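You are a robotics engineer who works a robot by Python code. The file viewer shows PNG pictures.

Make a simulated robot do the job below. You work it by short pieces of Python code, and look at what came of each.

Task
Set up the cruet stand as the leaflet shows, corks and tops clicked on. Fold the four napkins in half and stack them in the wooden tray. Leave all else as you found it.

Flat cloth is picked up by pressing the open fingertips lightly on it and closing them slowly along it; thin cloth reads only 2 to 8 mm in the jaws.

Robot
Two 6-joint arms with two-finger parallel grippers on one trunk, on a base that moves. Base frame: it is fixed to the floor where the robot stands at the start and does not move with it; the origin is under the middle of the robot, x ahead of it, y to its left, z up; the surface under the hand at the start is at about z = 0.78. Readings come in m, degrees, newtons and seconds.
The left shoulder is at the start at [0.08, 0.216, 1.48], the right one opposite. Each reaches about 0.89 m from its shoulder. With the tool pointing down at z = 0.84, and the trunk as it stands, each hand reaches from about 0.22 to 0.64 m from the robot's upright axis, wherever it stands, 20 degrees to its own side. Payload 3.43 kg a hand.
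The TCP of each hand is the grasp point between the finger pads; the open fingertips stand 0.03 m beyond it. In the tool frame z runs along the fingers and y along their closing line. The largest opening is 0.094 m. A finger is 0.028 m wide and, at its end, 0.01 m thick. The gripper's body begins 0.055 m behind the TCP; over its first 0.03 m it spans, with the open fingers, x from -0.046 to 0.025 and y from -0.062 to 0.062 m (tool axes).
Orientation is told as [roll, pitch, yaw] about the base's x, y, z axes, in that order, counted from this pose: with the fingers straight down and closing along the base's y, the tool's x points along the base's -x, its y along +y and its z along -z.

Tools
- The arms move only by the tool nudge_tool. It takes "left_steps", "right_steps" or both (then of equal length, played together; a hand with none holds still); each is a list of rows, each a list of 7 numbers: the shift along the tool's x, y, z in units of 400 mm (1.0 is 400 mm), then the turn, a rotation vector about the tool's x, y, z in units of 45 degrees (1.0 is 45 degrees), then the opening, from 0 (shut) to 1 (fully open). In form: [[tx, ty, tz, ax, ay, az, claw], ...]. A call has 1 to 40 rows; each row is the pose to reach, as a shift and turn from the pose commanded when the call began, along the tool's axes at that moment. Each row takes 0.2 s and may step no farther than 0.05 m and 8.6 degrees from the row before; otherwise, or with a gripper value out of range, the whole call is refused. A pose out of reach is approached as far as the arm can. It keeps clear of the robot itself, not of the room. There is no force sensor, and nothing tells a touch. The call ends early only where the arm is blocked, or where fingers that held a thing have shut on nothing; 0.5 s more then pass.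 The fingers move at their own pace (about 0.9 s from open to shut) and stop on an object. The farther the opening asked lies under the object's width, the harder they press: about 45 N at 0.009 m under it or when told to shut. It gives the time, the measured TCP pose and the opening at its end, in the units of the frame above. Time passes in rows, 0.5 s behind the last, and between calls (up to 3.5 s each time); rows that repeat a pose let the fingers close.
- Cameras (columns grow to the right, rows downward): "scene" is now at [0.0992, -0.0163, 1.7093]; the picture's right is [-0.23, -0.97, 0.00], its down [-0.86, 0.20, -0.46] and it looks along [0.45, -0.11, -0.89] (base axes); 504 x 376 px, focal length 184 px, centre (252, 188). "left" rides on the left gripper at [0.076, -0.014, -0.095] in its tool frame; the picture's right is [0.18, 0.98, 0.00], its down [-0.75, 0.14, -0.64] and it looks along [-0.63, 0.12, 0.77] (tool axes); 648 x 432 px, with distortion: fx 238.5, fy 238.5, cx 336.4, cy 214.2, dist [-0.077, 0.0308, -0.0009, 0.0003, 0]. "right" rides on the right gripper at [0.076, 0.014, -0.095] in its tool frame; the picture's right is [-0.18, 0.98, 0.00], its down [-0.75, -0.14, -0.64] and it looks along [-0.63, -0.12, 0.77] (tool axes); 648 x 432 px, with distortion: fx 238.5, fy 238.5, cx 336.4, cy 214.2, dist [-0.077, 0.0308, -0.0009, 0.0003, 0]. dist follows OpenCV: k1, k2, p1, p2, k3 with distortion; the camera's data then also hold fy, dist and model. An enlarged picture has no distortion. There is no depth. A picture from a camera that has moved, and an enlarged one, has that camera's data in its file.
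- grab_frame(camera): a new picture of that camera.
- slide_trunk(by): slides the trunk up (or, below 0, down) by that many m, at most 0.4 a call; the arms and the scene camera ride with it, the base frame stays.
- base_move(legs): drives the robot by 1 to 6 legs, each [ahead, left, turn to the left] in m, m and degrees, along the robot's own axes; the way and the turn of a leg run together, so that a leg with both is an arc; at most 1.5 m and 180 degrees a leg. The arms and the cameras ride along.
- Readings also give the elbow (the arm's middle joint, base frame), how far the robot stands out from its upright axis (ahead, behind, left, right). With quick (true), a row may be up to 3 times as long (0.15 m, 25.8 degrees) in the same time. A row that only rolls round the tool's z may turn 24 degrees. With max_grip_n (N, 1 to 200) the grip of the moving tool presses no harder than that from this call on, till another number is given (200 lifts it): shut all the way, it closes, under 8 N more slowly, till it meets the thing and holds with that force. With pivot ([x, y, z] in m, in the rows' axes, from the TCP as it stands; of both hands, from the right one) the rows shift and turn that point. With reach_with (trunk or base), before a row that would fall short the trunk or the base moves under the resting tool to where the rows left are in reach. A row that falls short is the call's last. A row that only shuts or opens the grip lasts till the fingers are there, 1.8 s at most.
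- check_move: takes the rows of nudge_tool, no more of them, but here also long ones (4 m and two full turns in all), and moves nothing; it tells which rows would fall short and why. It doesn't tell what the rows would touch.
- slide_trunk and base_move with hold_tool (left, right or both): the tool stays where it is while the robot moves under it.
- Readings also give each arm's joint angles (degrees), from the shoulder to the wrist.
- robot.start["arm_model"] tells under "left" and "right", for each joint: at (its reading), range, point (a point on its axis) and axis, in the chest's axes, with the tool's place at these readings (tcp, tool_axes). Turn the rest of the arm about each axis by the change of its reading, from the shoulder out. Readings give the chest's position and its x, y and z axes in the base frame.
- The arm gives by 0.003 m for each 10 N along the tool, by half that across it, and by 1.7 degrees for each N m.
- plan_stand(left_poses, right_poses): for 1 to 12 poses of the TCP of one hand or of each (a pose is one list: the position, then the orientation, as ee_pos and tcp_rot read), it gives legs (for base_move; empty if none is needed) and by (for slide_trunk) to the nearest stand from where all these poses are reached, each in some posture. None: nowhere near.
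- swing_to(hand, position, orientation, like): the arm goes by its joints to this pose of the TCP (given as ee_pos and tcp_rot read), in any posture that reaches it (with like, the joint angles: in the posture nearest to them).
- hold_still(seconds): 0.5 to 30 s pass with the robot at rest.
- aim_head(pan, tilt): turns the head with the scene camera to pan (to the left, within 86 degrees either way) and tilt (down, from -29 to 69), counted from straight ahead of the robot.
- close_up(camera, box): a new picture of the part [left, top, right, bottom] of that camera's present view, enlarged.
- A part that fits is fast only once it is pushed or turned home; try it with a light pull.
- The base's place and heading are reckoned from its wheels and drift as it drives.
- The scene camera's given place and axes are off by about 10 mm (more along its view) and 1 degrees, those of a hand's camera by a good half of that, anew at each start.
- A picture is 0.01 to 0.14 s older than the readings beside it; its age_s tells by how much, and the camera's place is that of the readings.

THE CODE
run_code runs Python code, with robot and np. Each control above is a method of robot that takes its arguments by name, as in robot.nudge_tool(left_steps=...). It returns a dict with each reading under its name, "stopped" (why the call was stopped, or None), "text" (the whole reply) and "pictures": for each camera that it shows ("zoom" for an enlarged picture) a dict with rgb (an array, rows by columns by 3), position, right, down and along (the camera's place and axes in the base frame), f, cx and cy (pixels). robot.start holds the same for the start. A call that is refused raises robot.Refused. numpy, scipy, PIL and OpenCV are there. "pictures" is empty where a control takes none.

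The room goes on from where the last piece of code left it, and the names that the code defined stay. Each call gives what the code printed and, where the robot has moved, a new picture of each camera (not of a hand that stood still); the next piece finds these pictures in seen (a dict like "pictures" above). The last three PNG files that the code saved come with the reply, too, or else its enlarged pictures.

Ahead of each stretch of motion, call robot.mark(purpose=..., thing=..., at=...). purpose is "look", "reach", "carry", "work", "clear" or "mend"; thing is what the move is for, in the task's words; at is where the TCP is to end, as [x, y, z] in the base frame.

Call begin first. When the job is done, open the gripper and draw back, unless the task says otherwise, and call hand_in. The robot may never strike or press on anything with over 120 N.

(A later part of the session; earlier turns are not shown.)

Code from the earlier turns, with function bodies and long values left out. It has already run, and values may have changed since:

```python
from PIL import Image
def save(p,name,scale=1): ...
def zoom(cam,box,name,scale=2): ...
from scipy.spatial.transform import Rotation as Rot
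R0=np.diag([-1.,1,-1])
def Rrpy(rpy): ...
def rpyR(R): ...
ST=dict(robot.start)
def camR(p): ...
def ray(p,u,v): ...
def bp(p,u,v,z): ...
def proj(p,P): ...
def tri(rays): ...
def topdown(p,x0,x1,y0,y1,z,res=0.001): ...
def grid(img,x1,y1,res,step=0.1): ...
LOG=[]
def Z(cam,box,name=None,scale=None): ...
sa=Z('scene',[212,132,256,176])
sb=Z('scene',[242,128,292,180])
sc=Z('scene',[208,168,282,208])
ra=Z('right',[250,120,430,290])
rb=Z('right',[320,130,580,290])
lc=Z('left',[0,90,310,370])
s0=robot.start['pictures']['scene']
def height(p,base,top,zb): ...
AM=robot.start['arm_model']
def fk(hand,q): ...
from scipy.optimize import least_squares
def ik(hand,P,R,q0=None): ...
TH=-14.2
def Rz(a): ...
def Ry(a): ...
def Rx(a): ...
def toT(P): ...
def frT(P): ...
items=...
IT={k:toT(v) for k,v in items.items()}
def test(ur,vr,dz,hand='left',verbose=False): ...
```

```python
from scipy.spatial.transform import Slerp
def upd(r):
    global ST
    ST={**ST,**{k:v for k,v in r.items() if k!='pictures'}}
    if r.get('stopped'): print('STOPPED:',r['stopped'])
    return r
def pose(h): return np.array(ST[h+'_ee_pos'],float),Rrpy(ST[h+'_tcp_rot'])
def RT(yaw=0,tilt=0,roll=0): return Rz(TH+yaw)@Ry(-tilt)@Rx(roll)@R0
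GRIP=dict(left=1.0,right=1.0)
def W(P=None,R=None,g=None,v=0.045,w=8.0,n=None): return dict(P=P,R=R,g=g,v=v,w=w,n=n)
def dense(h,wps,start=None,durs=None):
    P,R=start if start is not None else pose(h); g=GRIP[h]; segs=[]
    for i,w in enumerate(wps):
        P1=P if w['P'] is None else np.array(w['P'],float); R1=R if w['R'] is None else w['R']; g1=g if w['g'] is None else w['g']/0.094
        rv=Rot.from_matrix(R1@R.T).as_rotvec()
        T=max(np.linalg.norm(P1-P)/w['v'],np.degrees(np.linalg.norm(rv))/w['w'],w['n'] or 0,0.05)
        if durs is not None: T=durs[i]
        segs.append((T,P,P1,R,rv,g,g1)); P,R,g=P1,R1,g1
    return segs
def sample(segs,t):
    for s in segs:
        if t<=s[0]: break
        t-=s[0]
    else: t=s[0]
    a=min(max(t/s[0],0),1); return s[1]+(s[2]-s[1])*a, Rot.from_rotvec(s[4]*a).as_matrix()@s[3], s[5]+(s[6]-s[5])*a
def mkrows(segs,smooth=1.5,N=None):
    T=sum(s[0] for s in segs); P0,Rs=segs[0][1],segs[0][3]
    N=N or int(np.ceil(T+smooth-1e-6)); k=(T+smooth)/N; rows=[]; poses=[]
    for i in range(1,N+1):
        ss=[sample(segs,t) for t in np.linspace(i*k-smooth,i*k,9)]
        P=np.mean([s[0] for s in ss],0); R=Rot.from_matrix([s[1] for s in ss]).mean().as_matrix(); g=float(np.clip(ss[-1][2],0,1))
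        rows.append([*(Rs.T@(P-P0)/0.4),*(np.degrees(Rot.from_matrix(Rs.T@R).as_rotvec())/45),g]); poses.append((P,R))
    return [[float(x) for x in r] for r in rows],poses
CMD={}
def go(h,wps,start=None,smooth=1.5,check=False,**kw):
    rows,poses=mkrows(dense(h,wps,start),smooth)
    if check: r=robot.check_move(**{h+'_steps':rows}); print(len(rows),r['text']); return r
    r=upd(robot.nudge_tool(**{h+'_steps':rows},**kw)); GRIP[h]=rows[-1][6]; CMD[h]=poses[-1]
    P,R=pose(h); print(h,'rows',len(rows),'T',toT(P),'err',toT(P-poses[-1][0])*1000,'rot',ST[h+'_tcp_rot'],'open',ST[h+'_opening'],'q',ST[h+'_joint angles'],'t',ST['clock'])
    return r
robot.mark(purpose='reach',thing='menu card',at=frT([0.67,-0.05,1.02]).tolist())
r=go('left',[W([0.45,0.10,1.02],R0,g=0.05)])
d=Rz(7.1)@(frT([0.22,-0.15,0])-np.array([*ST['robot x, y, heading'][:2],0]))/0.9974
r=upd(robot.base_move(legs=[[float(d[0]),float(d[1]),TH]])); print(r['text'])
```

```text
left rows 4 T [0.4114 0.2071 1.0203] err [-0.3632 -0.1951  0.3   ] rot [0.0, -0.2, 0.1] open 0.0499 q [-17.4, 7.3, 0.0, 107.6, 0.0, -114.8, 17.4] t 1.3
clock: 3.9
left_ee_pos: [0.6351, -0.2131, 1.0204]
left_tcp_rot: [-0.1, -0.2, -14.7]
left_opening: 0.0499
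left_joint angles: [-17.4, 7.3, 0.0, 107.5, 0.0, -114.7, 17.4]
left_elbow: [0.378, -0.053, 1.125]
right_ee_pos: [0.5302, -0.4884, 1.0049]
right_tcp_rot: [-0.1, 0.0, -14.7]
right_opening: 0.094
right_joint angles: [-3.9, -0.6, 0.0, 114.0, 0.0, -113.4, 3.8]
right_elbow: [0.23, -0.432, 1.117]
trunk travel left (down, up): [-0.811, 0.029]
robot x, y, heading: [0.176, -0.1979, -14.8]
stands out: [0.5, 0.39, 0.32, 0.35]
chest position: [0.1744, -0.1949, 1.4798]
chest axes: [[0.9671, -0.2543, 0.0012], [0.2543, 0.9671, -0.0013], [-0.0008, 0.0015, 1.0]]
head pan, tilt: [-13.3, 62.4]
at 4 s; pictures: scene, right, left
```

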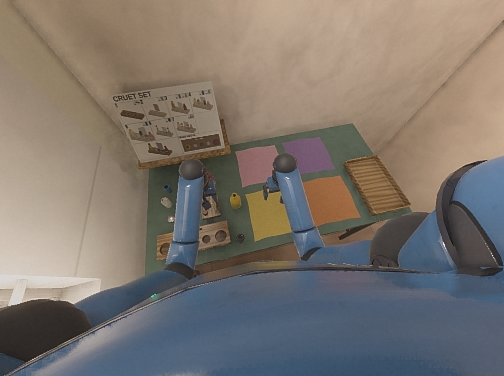

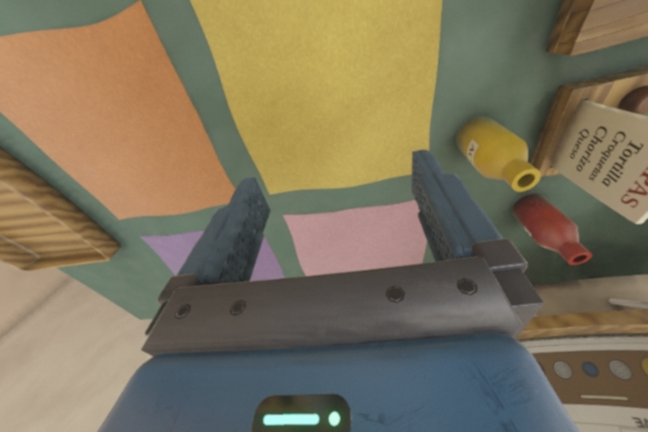

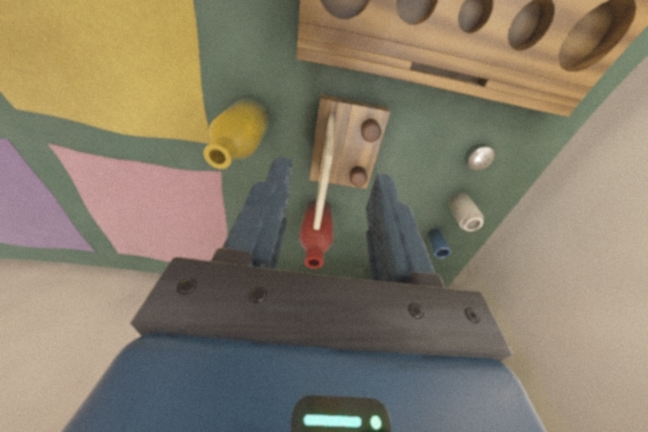

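```python
r=robot.grab_frame(camera='left'); print(r.keys(), r['text'])
l1=Z('left',[270,80,420,280],'a.png',2)
l2=Z('left',[290,0,648,130],'b.png',2)
r1=Z('right',[440,30,648,280],'c.png',2)
for p in (l1,l2,r1): print(p['position'],p['along'],p['f'],p['cx'],p['cy'])
```

```text
dict_keys(['stopped', 'text', 'taken', 'pictures']) taken
[ 0.5576 -0.2087  1.1153] [ 0.6424 -0.0472 -0.7649] 1016.4 610.0 587.6
[ 0.5576 -0.2087  1.1153] [ 0.6424 -0.0472 -0.7649] 835.0 169.8 819.8
[ 0.4612 -0.455   1.0989] [ 0.5806 -0.2747 -0.7664] 795.8 135.0 641.8
at 4 s; pictures: a.png, b.png, c.png
```

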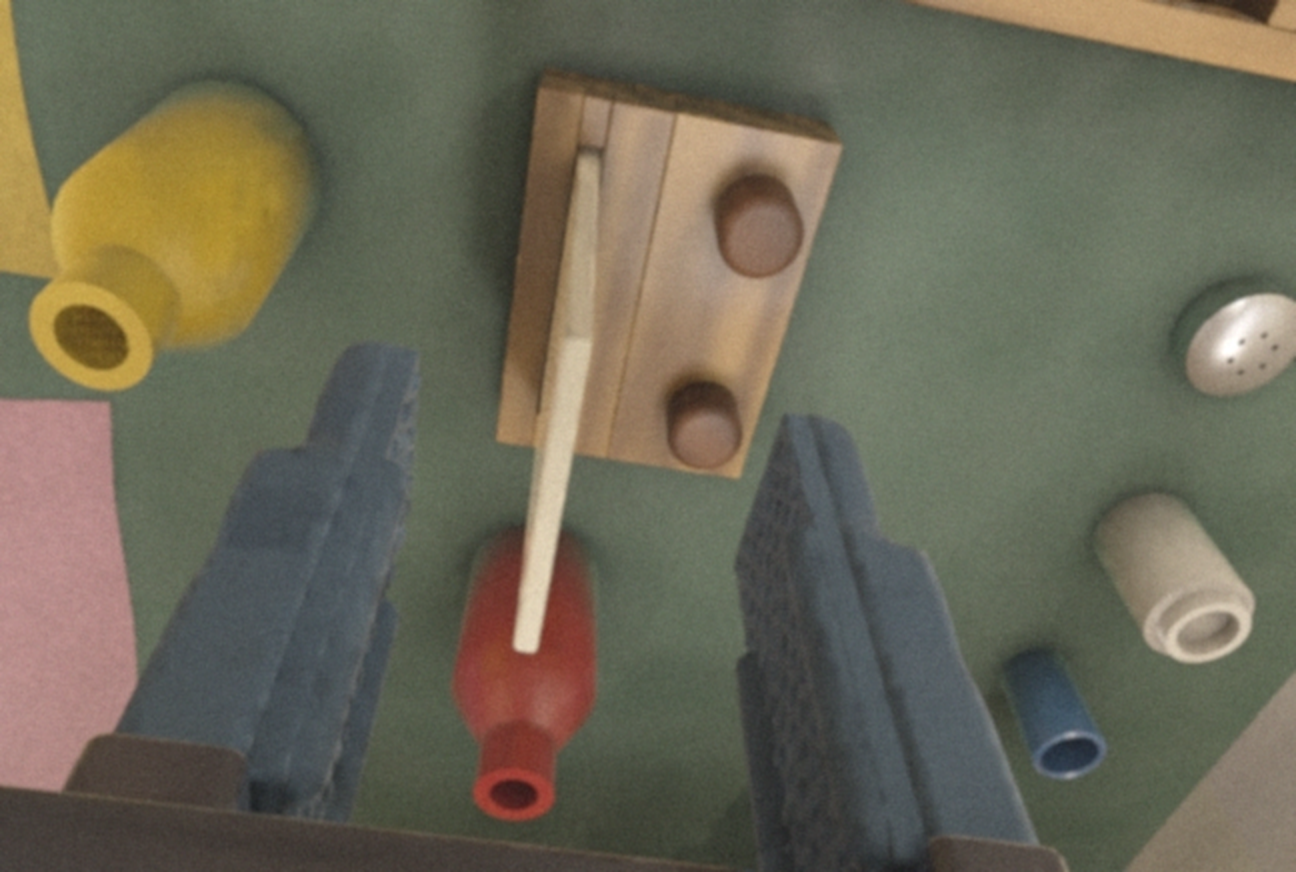

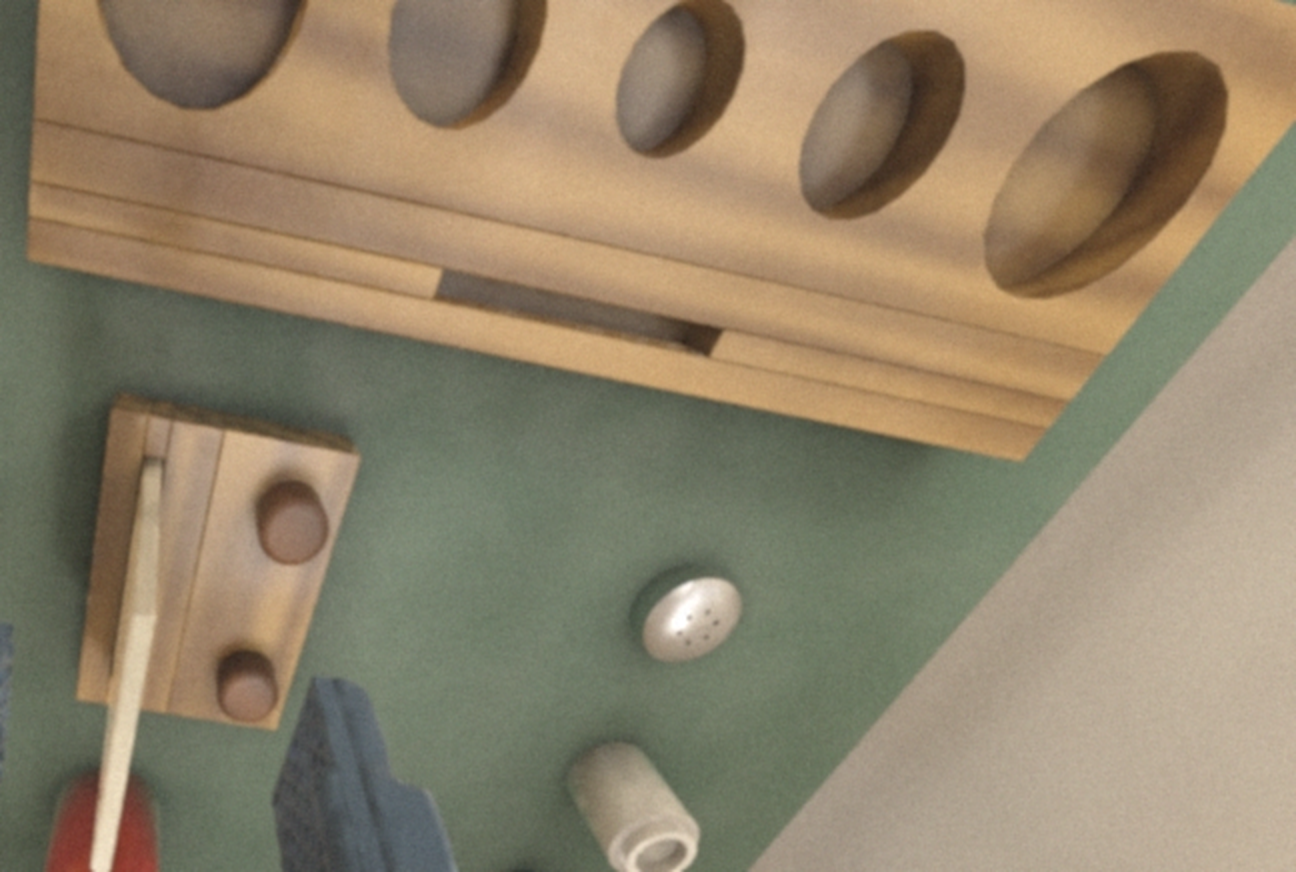

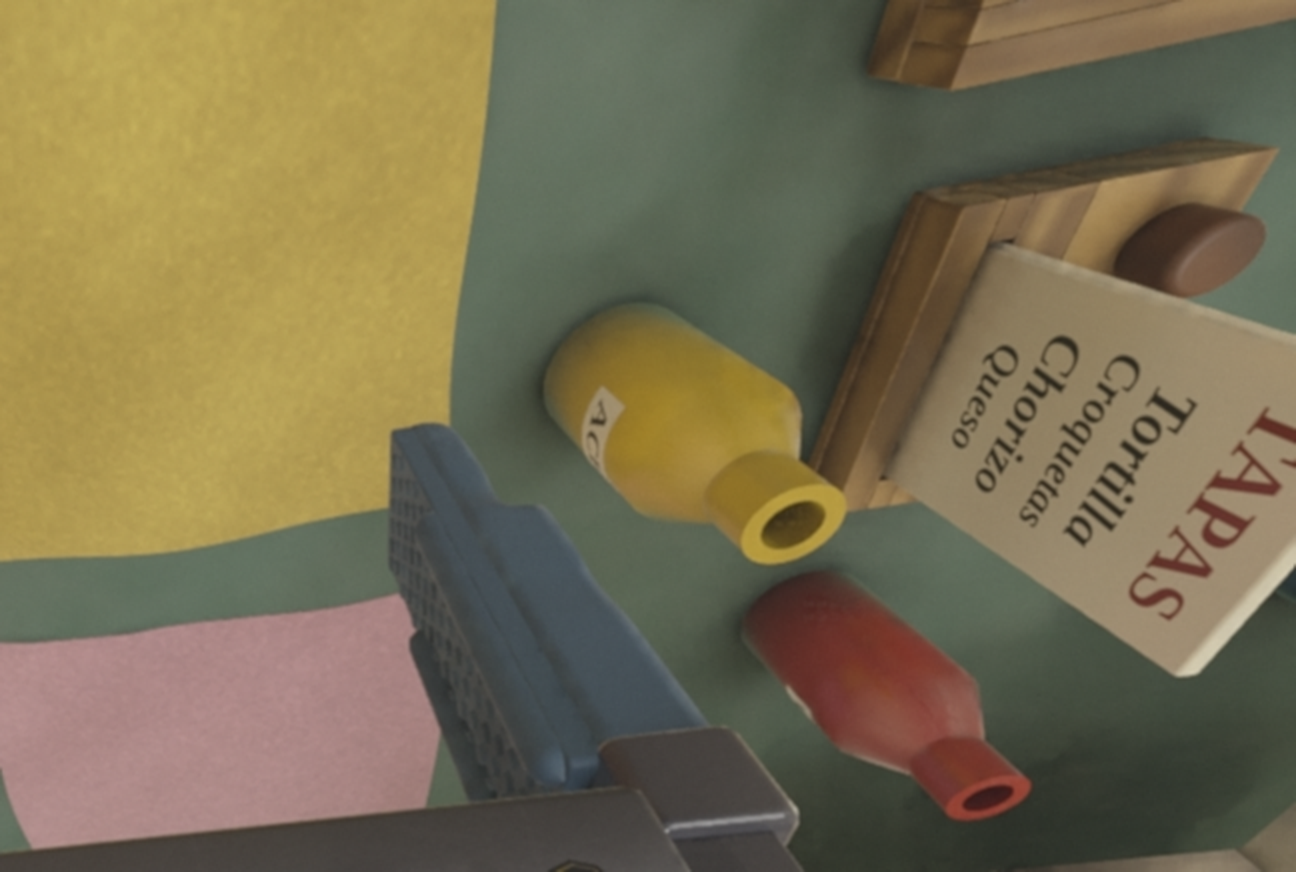

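```python
s1=Z('scene',[180,180,260,255],'a.png',2.5)
s2=Z('scene',[140,172,220,265],'b.png',2.5)
l3=Z('left',[400,120,520,280],'c.png',2)
print(s1['position'],s1['along'],s1['right'])
```

```text
[ 0.2658 -0.2355  1.7095] [ 0.4096 -0.2192 -0.8855] [-0.4703 -0.8825  0.001 ]
at 4 s; pictures: a.png, b.png, c.png
```

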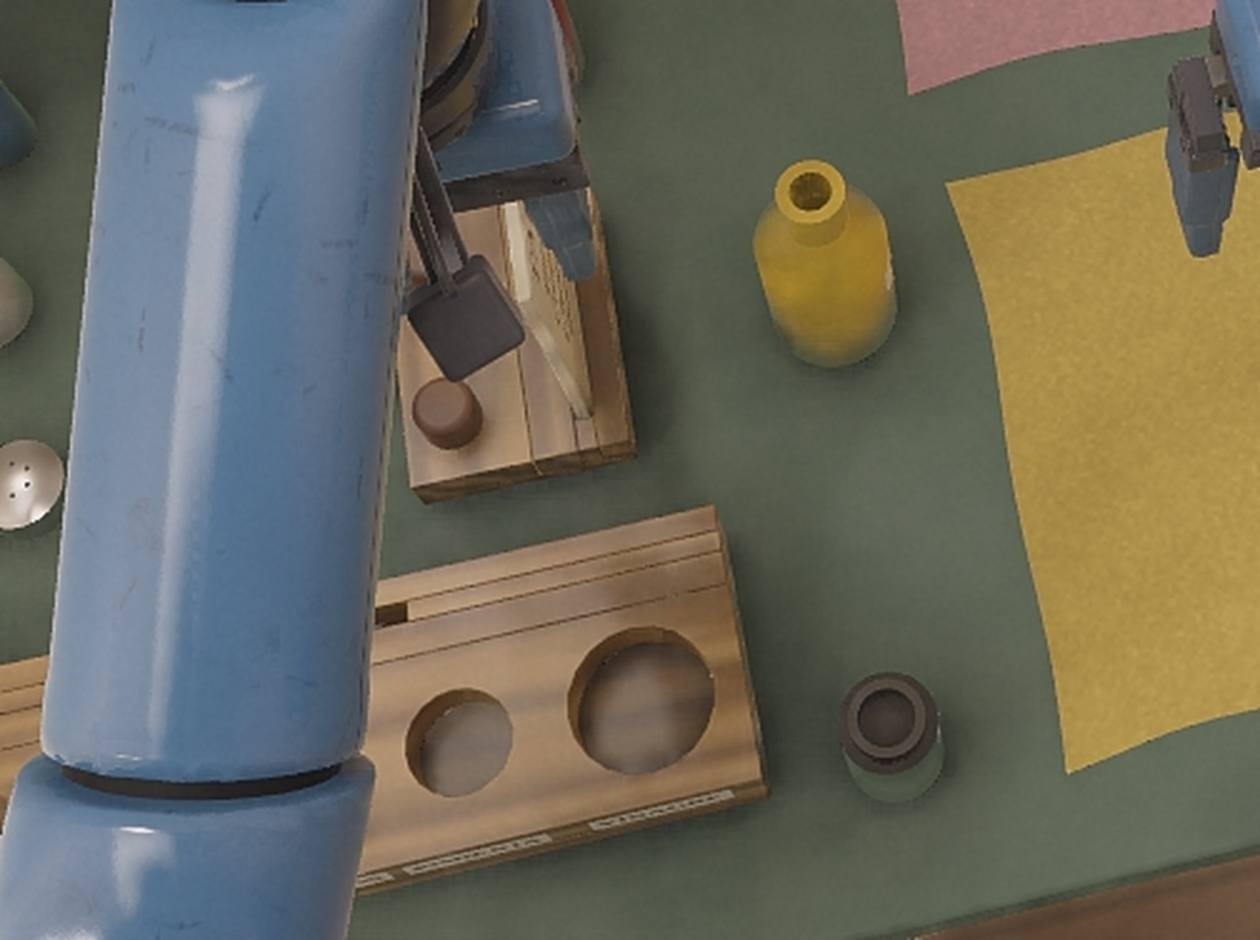

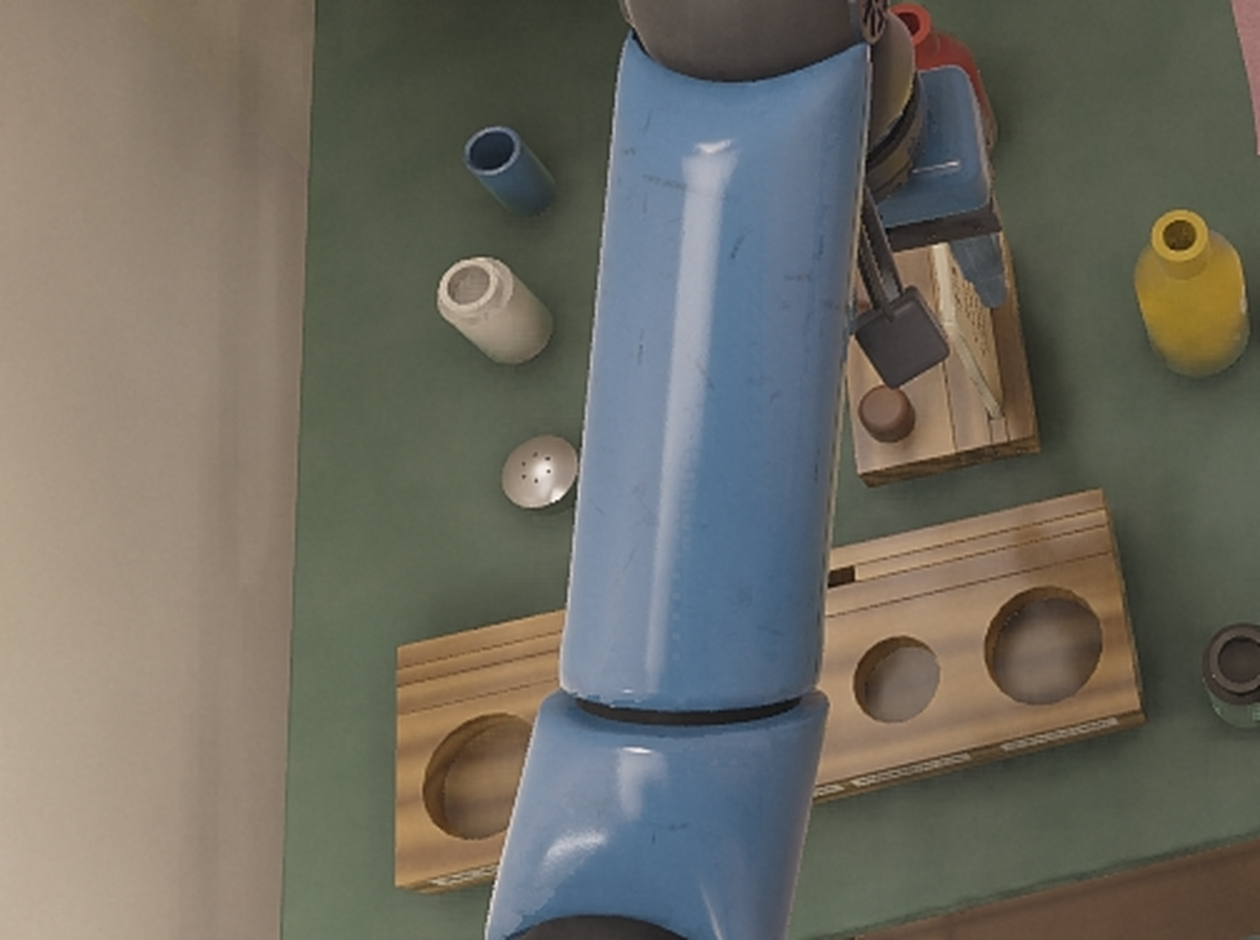

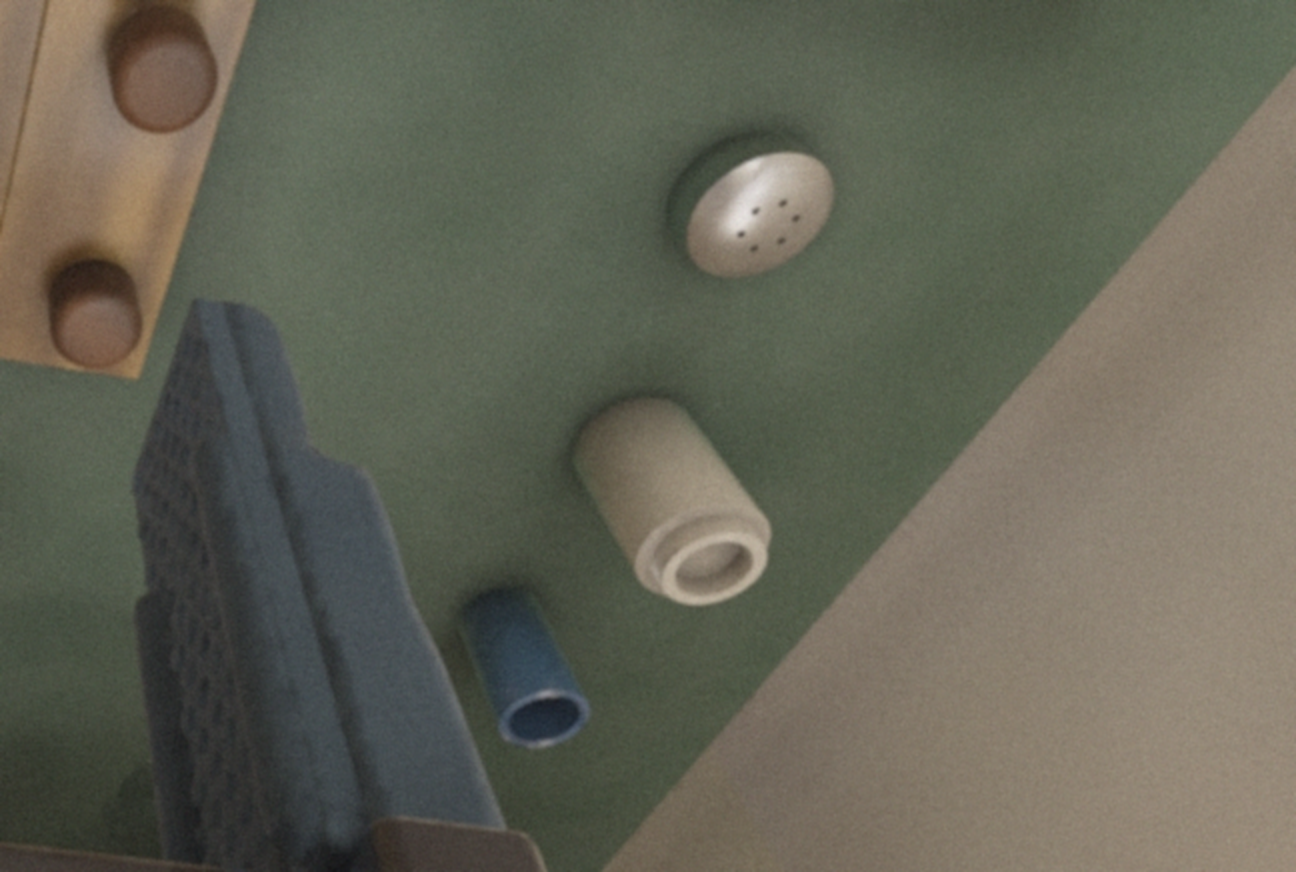

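```python
from scipy.ndimage import map_coordinates, gaussian_filter
OBS=[]  # (pic, name, u, v)
RAD=dict(ace=.028,vin=.028,sal=.020,pim=.020,pal=.016,red=.012,yel=.012,salt=.014,pep=.014,cup=.014)
def obs(p,**k):
    for n,uv in k.items(): OBS.append((p,n,float(uv[0]),float(uv[1])))
for p in (sa,sb,sc,ra,rb,lc): p['stn']=0
for p in (l1,l2,l3,r1,s1,s2): p['stn']=1
obs(sc,FL=(50,491),FR=(918,504),BL=(82,249),ace=(161,401),sal=(336,404),pal=(487,406),pim=(637,408),sBL=(380,276),sBR=(606,279),sFR=(606,296),sFL=(379,293),hFL=(617,190),hFR=(830,194),top1=(250,105))
obs(sb,red=(483,130),hFL=(306,671),hBL=(310,428),hBR=(526,432),hFR=(531,676),cN=(507,458),cF=(505,267),top2=(106,281))
obs(sa,salt=(338,334),cup=(385,172),top1=(373,618),top2=(597,264),hBL=(839,437),hFL=(834,724))
obs(ra,FR=(422,147),BR=(419,385),vin=(528,247),pim=(710,258),sFR=(717,366),sBR=(716,380),hFL=(675,442),pep=(268,188))
obs(rb,FL=(917,187),BL=(752,397),ace=(756,264),FR=(12,139),BR=(9,362),vin=(112,234))
obs(lc,FL=(684,290),BL=(634,402),pim=(199,200),pal=(338,242),red=(100,592),sFR=(255,285),sBR=(252,294),hFR=(104,291))
obs(l1,yel=(92,335),red=(514,795),salt=(1208,629),cup=(1068,754),hFL=(842,146),hBL=(739,478),hBR=(497,440),hFR=(539,86),cN=(574,338),cF=(525,651))
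obs(l2,BR=(27,260),BL=(1023,461),sFR=(442,267),sBR=(433,298),sFL=(723,331),sBL=(708,356),pal=(680,78),sal=(882,124),ace=(1106,174),hFL=(360,455),hBL=(275,730),hBR=(77,698),top1=(698,628))
obs(r1,yel=(793,524),red=(989,798),BR=(950,90),hFL=(1279,149),hFR=(963,205),cF=(1186,675))
obs(s1,yel=(810,190),pep=(886,716),BR=(714,505),FR=(762,781),vin=(641,700),pim=(459,742),sBR=(408,600),sFR=(410,618),hFL=(413,489),hFR=(634,443),cN=(523,300))
obs(s2,cup=(492,152),salt=(471,284),top1=(536,467),BL=(397,647),FL=(395,885),BR=(1101,489),FR=(1139,711),pim=(896,679),vin=(1044,645),yel=(1180,235))
obs(l3,top1=(768,225),salt=(713,566),cup=(543,718))
GROUPS=[['FL','FR','BL','BR','ace','sal','pal','pim','vin','sBL','sBR','sFL','sFR'],['hFL','hFR','hBL','hBR'],['top1','top2'],['red','yel'],['salt','pep']]
CAL={c:np.zeros(6) for c in('left','right','scene')}
STN={0:np.zeros(6),1:np.zeros(6)}; STNP={0:[.01,.01,.001,.001,.001,.01],1:[.002,.002,.0005,.001,.001,.002]}
PTS={}; ZP={}
CURSTN=2
def corr(p,cal=None,stn=None,extra=None):
    cal=CAL if cal is None else cal; stn=STN if stn is None else stn
    c=cal[p['cam']]; R=camR(p); o=np.array(p['position'])+R@c[:3]; R=R@Rot.from_rotvec(c[3:]).as_matrix()
    if extra is not None: o=o+extra[:3]; R=Rot.from_rotvec(extra[3:]).as_matrix()@R
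    s=stn.get(p.get('stn',-1))
    if s is not None:
        c0=np.array([*p['st']['robot x, y, heading'][:2],0]); Rs=Rot.from_rotvec(s[3:]).as_matrix(); o=Rs@(o-c0)+c0+s[:3]; R=Rs@R
    q=dict(p); q.update(position=o,right=R[:,0],down=R[:,1],along=R[:,2]); return q
ANG=np.linspace(0,2*np.pi,48,endpoint=False); CIRC=np.stack([np.cos(ANG),np.sin(ANG),0*ANG],1)
def ecen(q,X,r):
    R=np.stack([q['right'],q['down'],q['along']],1); c=R.T@(X-q['position'])
    if r:
        n=R[2]; M=np.outer(c,c)-r*r*(np.eye(3)-np.outer(n,n)); c=M[:,2]
    return np.array([q['f']*c[0]/c[2]+q['cx'],q['f']*c[1]/c[2]+q['cy']])
def bundle(verbose=True):
    names=sorted({o[1] for o in OBS}); pics={o[0]['id']:o[0] for o in OBS}; stns=sorted(STN)
    keys=sorted({(p['cam'],p['st']['clock']) for p in pics.values()})
    for n in names:
        if n not in PTS:
            o=[o for o in OBS if o[1]==n][0]; PTS[n]=bp(corr(o[0]),o[2],o[3],ZP.get(n,(0.83,))[0])
    x0=np.r_[np.concatenate([CAL[c] for c in CAL]),np.concatenate([STN[s] for s in stns]),np.zeros(6*len(keys)),np.concatenate([PTS[n] for n in names])]
    def un(x):
        cal={c:x[6*i:6*i+6] for i,c in enumerate(CAL)}; k=18
        stn={s:x[k+6*i:k+6*i+6] for i,s in enumerate(stns)}; k+=6*len(stns)
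        ex={s:x[k+6*i:k+6*i+6] for i,s in enumerate(keys)}; k+=6*len(keys)
        return cal,stn,ex,{n:x[k+3*i:k+3*i+3] for i,n in enumerate(names)}
    def f(x):
        cal,stn,ex,pts=un(x); Q={i:corr(p,cal,stn,ex[(p['cam'],p['st']['clock'])]) for i,p in pics.items()}; res=[]
        for p,n,u,v in OBS: res.append((ecen(Q[p['id']],pts[n],RAD.get(n.split('_')[0],0))-[u,v])/1.5)
        for c in cal: res.append(cal[c]/(np.array([.006,.006,.01,.012,.012,.012]) if c=='scene' else np.array([.003,.003,.005,.007,.007,.007])))
        for s in stn: res.append(stn[s]/np.array(STNP[s]))
        for e in ex.values(): res.append(e/np.array([.0004]*3+[.001]*3))
        for g in GROUPS:
            z=np.array([pts[n][2] for n in g if n in pts])
            if len(z)>1: res.append((z-z.mean())/0.0002)
        for n,(z,s) in ZP.items():
            if n in pts: res.append([(pts[n][2]-z)/s])
        return np.concatenate(res)
    s=least_squares(f,x0,loss='soft_l1',x_scale=0.001,max_nfev=25)
    cal,stn,ex,pts=un(s.x); CAL.update(cal); STN.update(stn); PTS.update(pts)
    C=np.linalg.pinv(s.jac.T@s.jac); sd=un(np.sqrt(np.diag(C)))
    e=s.fun[:2*len(OBS)].reshape(-1,2)*1.5; print('rms px',np.sqrt((e**2).mean()))
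    for o,ee in zip(OBS,e):
        if np.linalg.norm(ee)>4: print(' out',o[0]['id'],o[1],ee)
    for c in cal: print(c,cal[c][:3]*1000,np.degrees(cal[c][3:]),'sd',np.round(sd[0][c][:3]*1000,1),np.round(np.degrees(sd[0][c][3:]),2))
    if verbose:
        for k in stn: print('stn',k,stn[k][:3]*1000,np.degrees(stn[k][3:]))
        for n in names:
            if verbose is True or n in verbose: print(n,toT(pts[n]),np.round(sd[3][n]*1000,1))
import time; t0=time.time(); bundle(); print(time.time()-t0)
```

```text
rms px 27.990898892240164
 out 2 top1 [ 5.8041 -2.5109]
 out 1 red [-12.346 -34.677]
 out 1 cN [-29.1834  49.129 ]
 out 1 cF [-25.2229 -12.8185]
 out 0 salt [-20.9833   3.7519]
 out 0 top1 [ 7.4978 -4.168 ]
 out 3 pep [11.3409 -1.1342]
 out 5 BL [-1.0831  3.9385]
 out 5 red [ 96.048  -37.2895]
 out 5 sFR [-4.5426 -0.2565]
 out 5 hFR [-6.3065 -1.2152]
 out 6 yel [92.3779 25.8071]
 out 6 red [-4.6401  4.7871]
 out 6 cN [ 0.0302 11.4181]
 out 7 top1 [ 5.9344 -0.8923]
 out 8 yel [-123.9891    1.2945]
 out 8 red [-154.404     3.2494]
 out 8 cF [-306.7174   -0.8531]
 out 9 yel [ -1.2688 -12.604 ]
 out 9 pep [-7.6438 -2.6825]
 out 9 cN [ 27.734  -17.7108]
 out 10 salt [-11.2606  -0.0641]
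 out 10 yel [ -1.5139 -11.0303]
 out 11 top1 [9.9951 0.0461]
left [ -1.5506   0.1973 -11.6975] [ 0.3929 -0.1551  0.4742] sd [ 3.   2.4 11.3] [0.32 0.26 0.29]
right [ -3.2828   0.8607 -12.0881] [ 0.3273 -0.3426  0.1851] sd [ 3.7  2.5 10.8] [0.34 0.33 0.29]
scene [ 0.7425 -2.7132  2.3987] [-0.0354 -0.4602 -0.4429] sd [4.2 4.4 8.3] [0.3  0.27 0.32]
stn 0 [-2.1631 -4.4957  2.5797] [ 0.0154  0.0044 -0.3274]
stn 1 [-6.6244 -2.2956  0.1206] [ 0.0735  0.0082 -0.0315]
BL [0.6162 0.2275 0.8285] [13.3  7.  12.4]
BR [ 0.616  -0.1094  0.8284] [12.4  5.1 12.4]
FL [0.5079 0.2274 0.8285] [12.2  7.2 12.4]
FR [ 0.5071 -0.1095  0.8286] [11.4  5.  12.4]
ace [0.5471 0.1881 0.8286] [12.4  6.7 12.4]
cF [ 0.8425 -0.0604  0.8448] [116.4  23.6 126.8]
cN [ 0.7277 -0.0592  0.826 ] [143.4  22.4 291.3]
cup [0.8725 0.1749 0.8374] [16.   6.5 12.2]
hBL [0.7741 0.0085 0.8145] [14.4  5.5 12.6]
hBR [ 0.7722 -0.0804  0.8146] [14.1  5.4 12.6]
hFL [0.6563 0.0089 0.8145] [13.   5.3 12.6]
hFR [ 0.6553 -0.0802  0.8144] [12.8  5.2 12.6]
pal [0.5472 0.0587 0.8286] [12.1  5.6 12.4]
pep [ 0.5188 -0.1568  0.8406] [12.   6.8 13.8]
pim [ 0.5473 -0.0008  0.8285] [11.9  5.3 12.4]
red [ 0.9238 -0.0571  0.8519] [87.8 19.3 70.7]
sBL [0.6054 0.1041 0.8285] [12.8  5.9 12.4]
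sBR [0.6052 0.0126 0.8286] [12.5  5.3 12.4]
sFL [0.5981 0.1045 0.8285] [12.7  5.9 12.4]
sFR [0.5975 0.0125 0.8285] [12.5  5.3 12.4]
sal [0.547  0.1185 0.8285] [12.2  6.1 12.4]
salt [0.7948 0.1915 0.8406] [16.5  8.1 13.8]
top1 [0.6951 0.1639 0.8184] [14.3  6.6 13.8]
top2 [0.8473 0.0979 0.8185] [16.4  6.  13.9]
vin [ 0.5472 -0.07    0.8285] [11.8  5.1 12.4]
yel [ 0.7379 -0.1726  0.8518] [43.  13.3 70.7]
4.157190799713135
at 4 s; pictures: none, as the robot has not moved
```

```python
def bundle(verbose=True,loss='linear'):
    names=sorted({o[1] for o in OBS}); pics={o[0]['id']:o[0] for o in OBS}; stns=sorted(STN)
    keys=sorted({(p['cam'],p['st']['clock']) for p in pics.values()})
    for n in names:
        if n not in PTS:
            oo=[o for o in OBS if o[1]==n]
            if len({(o[0]['cam'],o[0]['st']['clock']) for o in oo})>1: PTS[n]=tri([ray(corr(o[0]),o[2],o[3]) for o in oo])[0]
            else: o=oo[0]; PTS[n]=bp(corr(o[0]),o[2],o[3],ZP.get(n,(0.83,))[0])
    x0=np.r_[np.concatenate([CAL[c] for c in CAL]),np.concatenate([STN[s] for s in stns]),np.zeros(6*len(keys)),np.concatenate([PTS[n] for n in names])]
    def un(x):
        cal={c:x[6*i:6*i+6] for i,c in enumerate(CAL)}; k=18
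        stn={s:x[k+6*i:k+6*i+6] for i,s in enumerate(stns)}; k+=6*len(stns)
        ex={s:x[k+6*i:k+6*i+6] for i,s in enumerate(keys)}; k+=6*len(keys)
        return cal,stn,ex,{n:x[k+3*i:k+3*i+3] for i,n in enumerate(names)}
    def f(x):
        cal,stn,ex,pts=un(x); Q={i:corr(p,cal,stn,ex[(p['cam'],p['st']['clock'])]) for i,p in pics.items()}; res=[]
        for p,n,u,v in OBS: res.append((ecen(Q[p['id']],pts[n],RAD.get(n.split('_')[0],0))-[u,v])/1.5)
        for c in cal: res.append(cal[c]/(np.array([.006,.006,.01,.012,.012,.012]) if c=='scene' else np.array([.003,.003,.005,.007,.007,.007])))
        for s in stn: res.append(stn[s]/np.array(STNP[s]))
        for e in ex.values(): res.append(e/np.array([.0004]*3+[.001]*3))
        for g in GROUPS:
            z=np.array([pts[n][2] for n in g if n in pts])
            if len(z)>1: res.append((z-z.mean())/0.0002)
        for n,(z,s) in ZP.items():
            if n in pts: res.append([(pts[n][2]-z)/s])
        for fn in EXTRA: res.append(fn(cal,stn,pts))
        return np.concatenate(res)
    s=least_squares(f,x0,loss=loss,max_nfev=15)
    cal,stn,ex,pts=un(s.x); CAL.update(cal); STN.update(stn); PTS.update(pts)
    C=np.linalg.pinv(s.jac.T@s.jac); sd=un(np.sqrt(np.diag(C)))
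    e=s.fun[:2*len(OBS)].reshape(-1,2)*1.5; print('rms px',np.sqrt((e**2).mean()))
    for o,ee in zip(OBS,e):
        if np.linalg.norm(ee)>4: print(' out',o[0]['id'],o[1],ee)
    for c in cal: print(c,cal[c][:3]*1000,np.degrees(cal[c][3:]),'sd',np.round(sd[0][c][:3]*1000,1),np.round(np.degrees(sd[0][c][3:]),2))
    if verbose:
        for k in stn: print('stn',k,stn[k][:3]*1000,np.degrees(stn[k][3:]))
        for n in names:
            if verbose is True or n in verbose: print(n,toT(pts[n]),np.round(sd[3][n]*1000,1))
EXTRA=[]
PTS.clear()
for c in CAL: CAL[c]=np.zeros(6)
for c in STN: STN[c]=np.zeros(6)
bundle()
```

```text
rms px 0.9996062443186325
left [ 1.5171 -0.8327  0.4103] [ 0.0535 -0.1486  0.1954] sd [2.3 2.1 3.5] [0.19 0.19 0.21]
right [-0.0923  0.7121 -1.521 ] [-0.1123 -0.5747 -0.3419] sd [2.4 2.2 3.4] [0.19 0.21 0.22]
scene [ 4.2522 -2.9442  7.096 ] [ 0.1206 -0.8741 -0.5203] sd [3.2 3.2 5.9] [0.2  0.2  0.24]
stn 0 [0.4402 2.2491 0.8717] [ 0.0124  0.0063 -0.4334]
stn 1 [-0.0176 -0.09   -0.2179] [-0.0223 -0.002   0.0184]
BL [0.6291 0.2406 0.8137] [4.4 4.9 4.4]
BR [ 0.6303 -0.1012  0.8137] [3.7 3.2 4.4]
FL [0.5191 0.24   0.8137] [4.1 4.9 4.4]
FR [ 0.5195 -0.1017  0.8138] [3.5 3.2 4.4]
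ace [0.5591 0.2002 0.8137] [4.1 4.6 4.4]
cF [ 0.7753 -0.0544  0.9216] [4.4 3.5 3.8]
cN [ 0.6852 -0.0545  0.9228] [4.1 3.4 4.5]
cup [0.8872 0.1872 0.8262] [5.8 4.6 4.6]
hBL [0.7914 0.0195 0.7988] [4.8 3.7 4.6]
hBR [ 0.7904 -0.071   0.7989] [4.6 3.5 4.6]
hFL [0.6709 0.0193 0.7989] [4.1 3.6 4.6]
hFR [ 0.6702 -0.0711  0.7988] [3.9 3.3 4.6]
pal [0.5598 0.069  0.8138] [3.8 3.8 4.4]
pep [ 0.526  -0.1519  0.8385] [3.5 3.2 4.4]
pim [0.5598 0.0085 0.8137] [3.7 3.6 4.4]
red [ 0.8673 -0.0488  0.8961] [5.  3.7 4. ]
sBL [0.6186 0.1155 0.8137] [4.1 4.1 4.4]
sBR [0.6188 0.0226 0.8138] [3.9 3.6 4.4]
sFL [0.6112 0.1158 0.8137] [4.  4.1 4.4]
sFR [0.6111 0.0226 0.8137] [3.8 3.6 4.4]
sal [0.5593 0.1297 0.8137] [3.9 4.2 4.4]
salt [0.8018 0.1948 0.8386] [5.2 4.6 4.4]
top1 [0.7131 0.1801 0.7961] [4.6 4.5 4.6]
top2 [0.8713 0.1108 0.7961] [5.5 4.2 4.6]
vin [ 0.5601 -0.0615  0.8137] [3.6 3.3 4.4]
yel [ 0.7178 -0.1644  0.8961] [3.9 3.3 4. ]
at 4 s; pictures: none, as the robot has not moved
```

```python
def T(u,v,z): return frT([u,v,z])
robot.mark(purpose='reach',thing='menu card',at=T(0.730,-0.0545,0.922).tolist())
r=go('left',[W(T(0.728,-0.0545,0.968),RT(0),g=0.04),W(T(0.730,-0.0545,0.922),v=0.03)])
print(ST['robot x, y, heading'],ST['chest position'],ST['chest axes'])
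def ZZ(cam,box,name=None,scale=2):
    p=Z(cam,box,name,scale); p['stn']=CURSTN; return p
l4=ZZ('left',[230,30,450,260],'a.png')
l5=ZZ('left',[100,60,330,260],'b.png')
l6=ZZ('left',[400,60,640,260],'c.png')
```

```text
left rows 5 T [ 0.7315 -0.0561  0.9217] err [ 1.5052 -1.5696 -0.3   ] rot [0.0, 0.0, -14.2] open 0.0402 q [-15.4, 14.8, 0.0, 79.7, 0.0, -94.5, 15.9] t 5.3
[0.1763, -0.1984, -14.8] [0.1761, -0.1975, 1.4798] [[0.9671, -0.2544, -0.0002], [0.2544, 0.9671, -0.0001], [0.0002, 0.0, 1.0]]
at 5 s; pictures: scene, left, a.png, b.png, c.png
```

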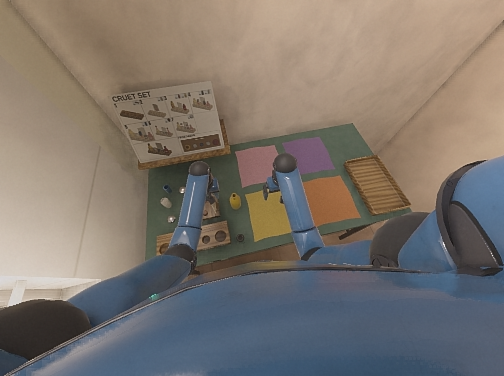

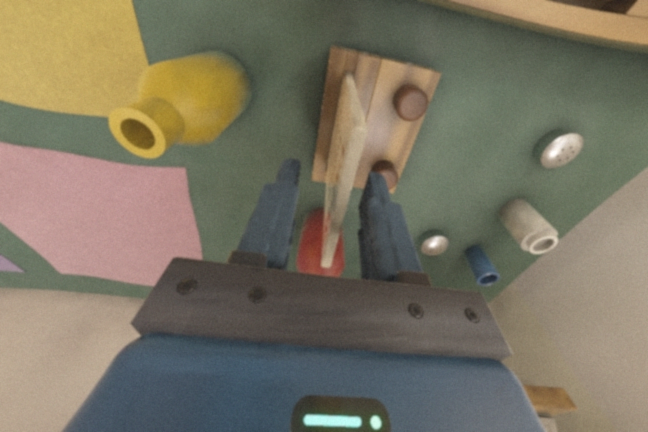

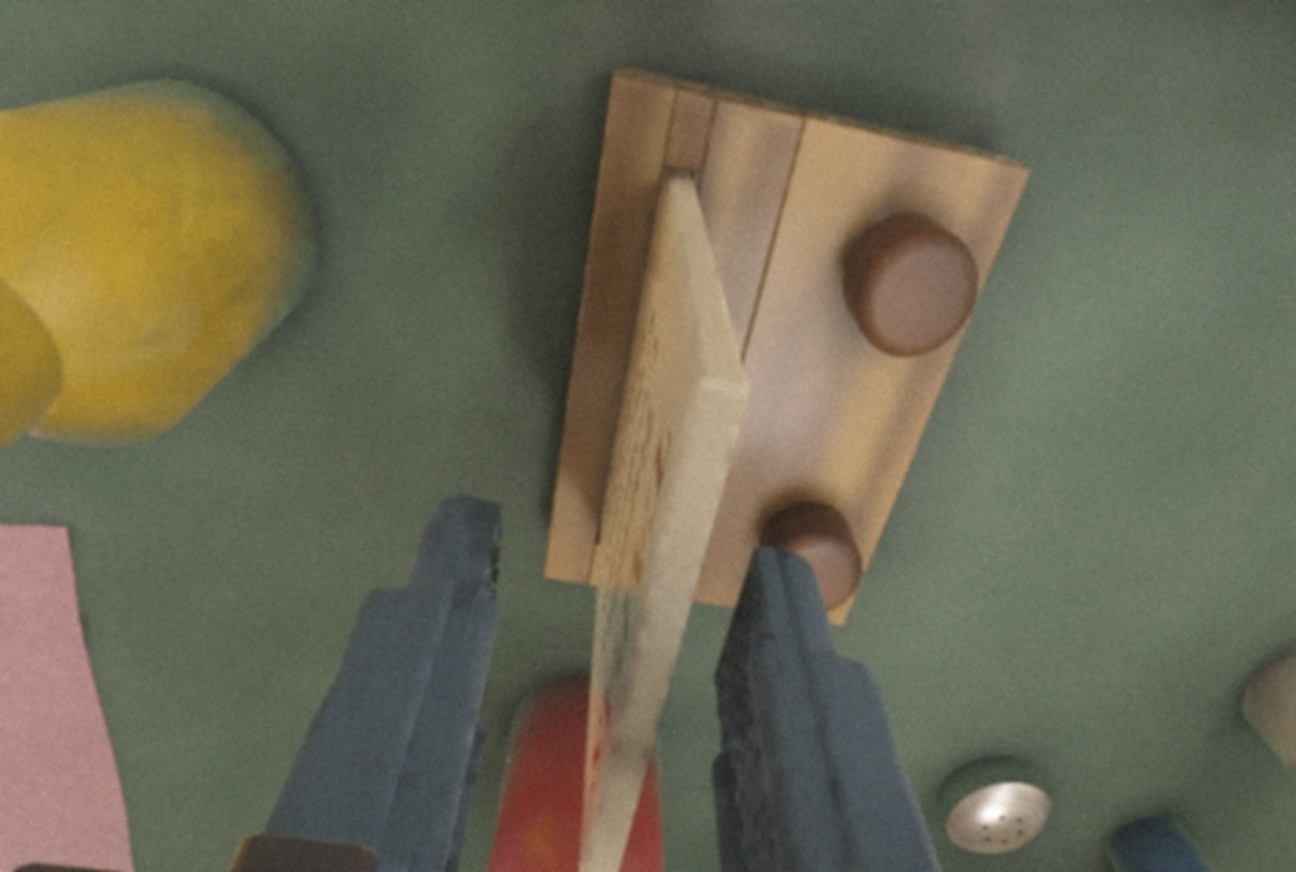

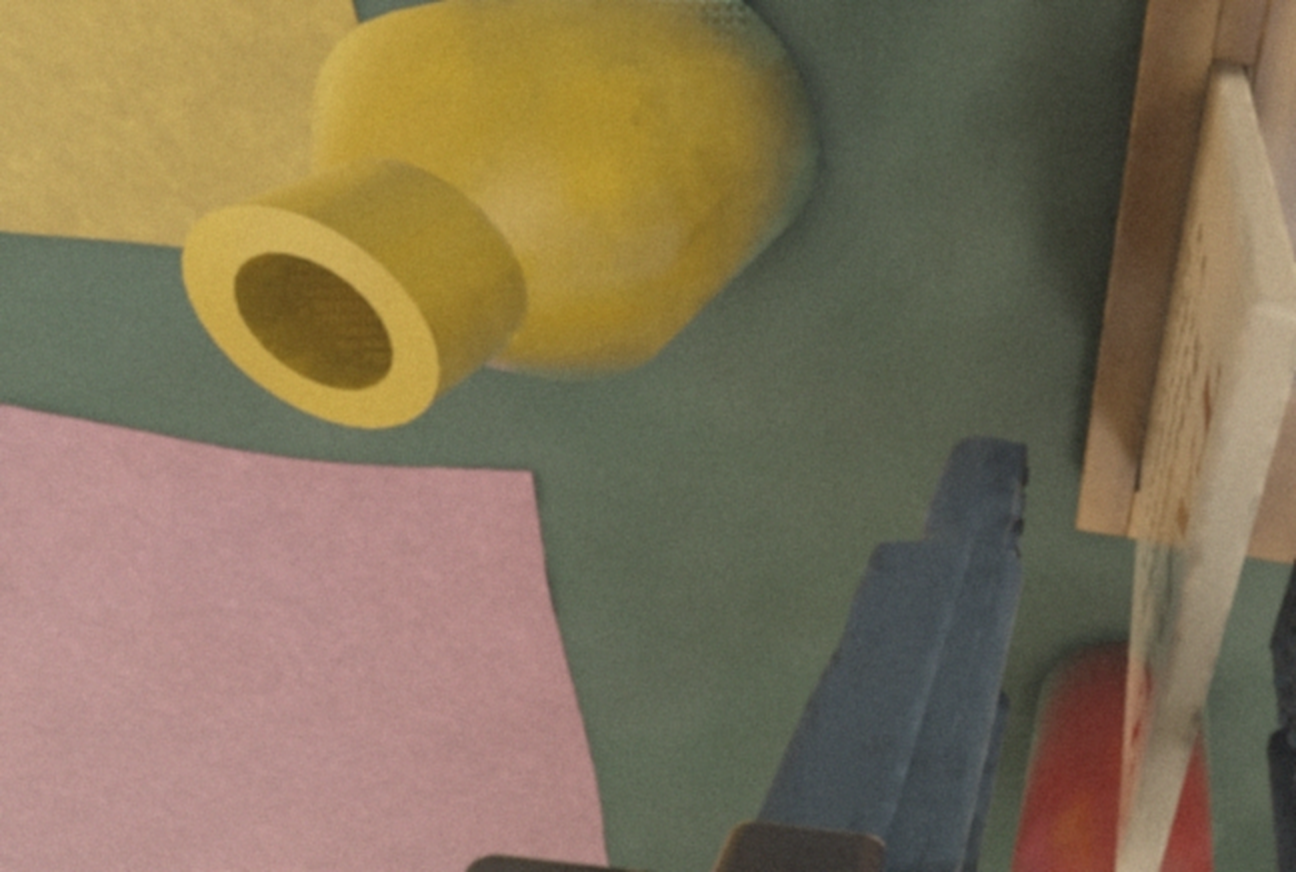

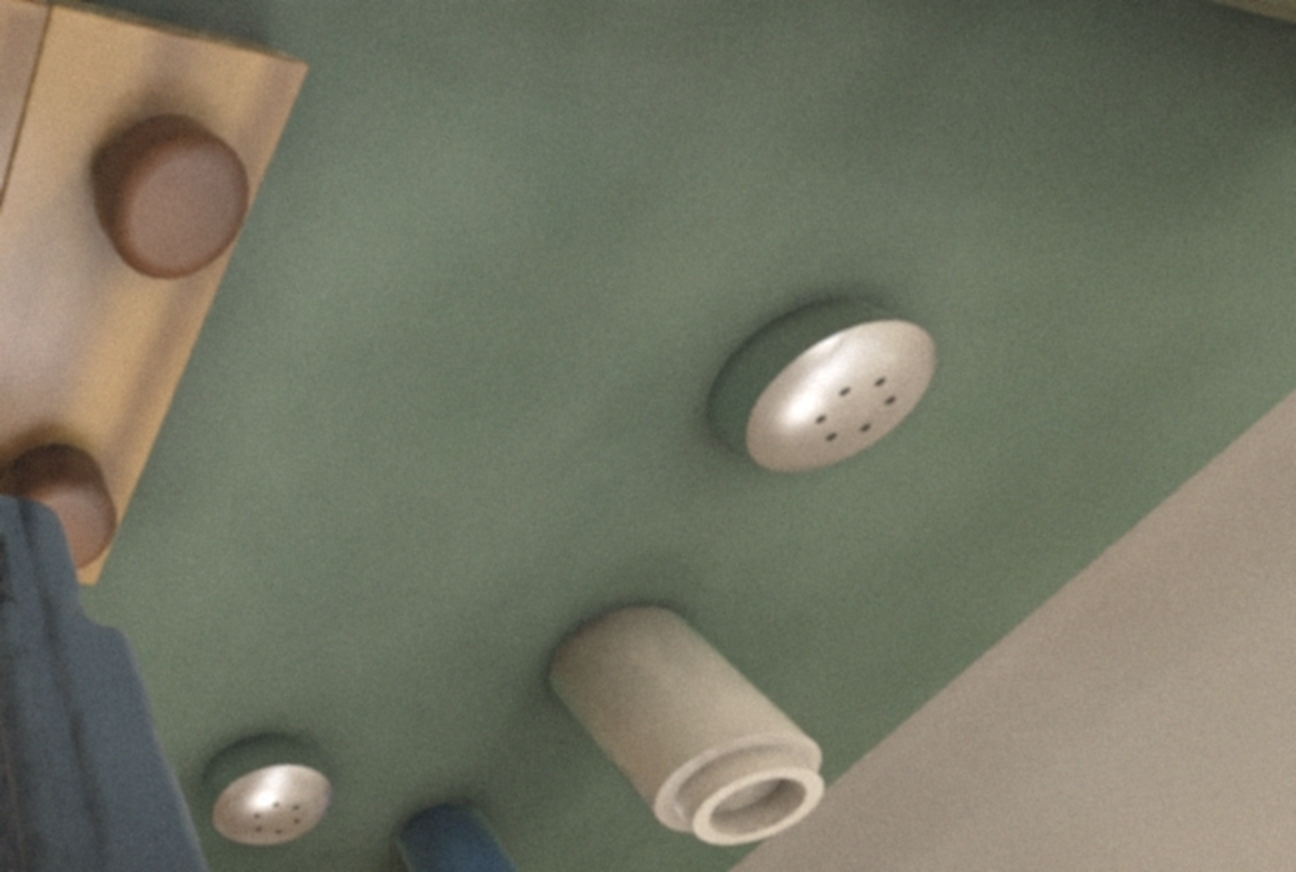

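```python
obs(l4,hFR=(614,74),hFL=(1030,169),hBR=(544,577),hBL=(843,626),cN=(725,386),top2=(1002,829))
obs(l5,yel=(311,317),hBR=(1077,528))
obs(l6,hFL=(308,66),hBL=(95,586),top1=(855,409),top2=(276,818),salt=(758,805))
TIPS=[(lc,-1,588,150),(lc,1,945,212),(l1,-1,418,349),(l1,1,786,414),(l4,-1,500,503),(l4,1,756,546)]
def toolcam(q):
    h=q['cam']; P=np.array(q['st'][h+'_ee_pos']); R=Rrpy(q['st'][h+'_tcp_rot']); t=dict(q)
    t.update(position=R.T@(q['position']-P),right=R.T@q['right'],down=R.T@q['down'],along=R.T@q['along']); return t
def tippts(cal):
    return np.array([bp(toolcam(corr(p,cal,{})),u,v,0.03)-[0,s*p['st'][p['cam']+'_opening']/2,0] for p,s,u,v in TIPS])
print(tippts(CAL)*1000)
def tipres(cal,stn,pts):
    X=tippts(cal); return np.r_[X[:,1]/0.0005,(X[:,0]-X[:,0].mean())/0.0005]
EXTRA=[tipres]
bundle(); print(tippts(CAL)*1000)
```

```text
[[10.6608 -2.2824 30.    ]
 [ 9.7531 -1.4685 30.    ]
 [10.4219 -3.0437 30.    ]
 [ 9.7417 -1.8657 30.    ]
 [10.2153 -3.142  30.    ]
 [10.0442 -1.9509 30.    ]]
rms px 0.9975078496627002
 out 9 hFR [-3.1864 -2.4609]
left [ 3.762  -1.504   2.0467] [-0.0166 -0.0638 -0.0221] sd [0.6 1.9 1.7] [0.16 0.16 0.16]
right [ 2.2244  0.39   -0.0183] [-0.1969 -0.4589 -0.5198] sd [1.8 2.  1.9] [0.17 0.19 0.18]
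scene [ 1.3885 -2.0907  8.431 ] [ 0.1699 -0.8789 -0.7243] sd [2.8 3.1 4.3] [0.18 0.18 0.2 ]
stn 0 [0.2437 1.1582 0.8415] [ 0.003   0.0097 -0.4669]
stn 1 [ 0.554  -0.2144  0.0851] [-0.0171 -0.0274  0.0007]
BL [0.6289 0.2424 0.8126] [3.  2.  1.7]
BR [ 0.6313 -0.0992  0.8126] [2.5 0.9 1.7]
FL [0.5189 0.2414 0.8126] [3.  2.2 1.7]
FR [ 0.5205 -0.1001  0.8127] [2.5 1.  1.7]
ace [0.5591 0.2017 0.8127] [2.9 1.9 1.7]
cF [ 0.776  -0.0519  0.9209] [2.7 0.9 1.2]
cN [ 0.687  -0.0521  0.9203] [2.6 0.8 1.9]
cup [0.8867 0.1896 0.826 ] [3.8 1.7 2. ]
hBL [0.7922 0.0218 0.7979] [3.  1.  1.8]
hBR [ 0.7916 -0.0687  0.7979] [2.9 1.  1.8]
hFL [0.6715 0.0213 0.798 ] [2.7 0.9 1.8]
hFR [ 0.6713 -0.0691  0.7979] [2.6 0.8 1.8]
pal [0.5602 0.0707 0.8127] [2.7 1.3 1.7]
pep [ 0.5267 -0.1501  0.8386] [2.5 1.1 1.6]
pim [0.5605 0.0102 0.8127] [2.6 1.1 1.7]
red [ 0.868  -0.0461  0.8955] [3.1 1.1 1.3]
sBL [0.6189 0.1173 0.8126] [2.8 1.4 1.7]
sBR [0.6194 0.0245 0.8128] [2.6 1.  1.7]
sFL [0.6115 0.1176 0.8126] [2.8 1.4 1.7]
sFR [0.6117 0.0245 0.8126] [2.6 1.  1.7]
sal [0.5596 0.1312 0.8127] [2.8 1.5 1.7]
salt [0.801  0.1967 0.8387] [3.3 1.7 1.6]
top1 [0.7131 0.1823 0.7947] [3.  1.6 1.8]
top2 [0.872  0.113  0.7946] [3.5 1.4 1.8]
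vin [ 0.561  -0.0598  0.8127] [2.5 1.  1.7]
yel [ 0.7186 -0.1622  0.8955] [2.5 1.1 1.2]
[[11.0657  0.5875 30.    ]
 [10.5834  0.1709 30.    ]
 [10.9179 -0.4398 30.    ]
 [10.4692  0.0766 30.    ]
 [10.733  -0.5967 30.    ]
 [10.7447  0.0574 30.    ]]
at 5 s; pictures: none, as the robot has not moved
```

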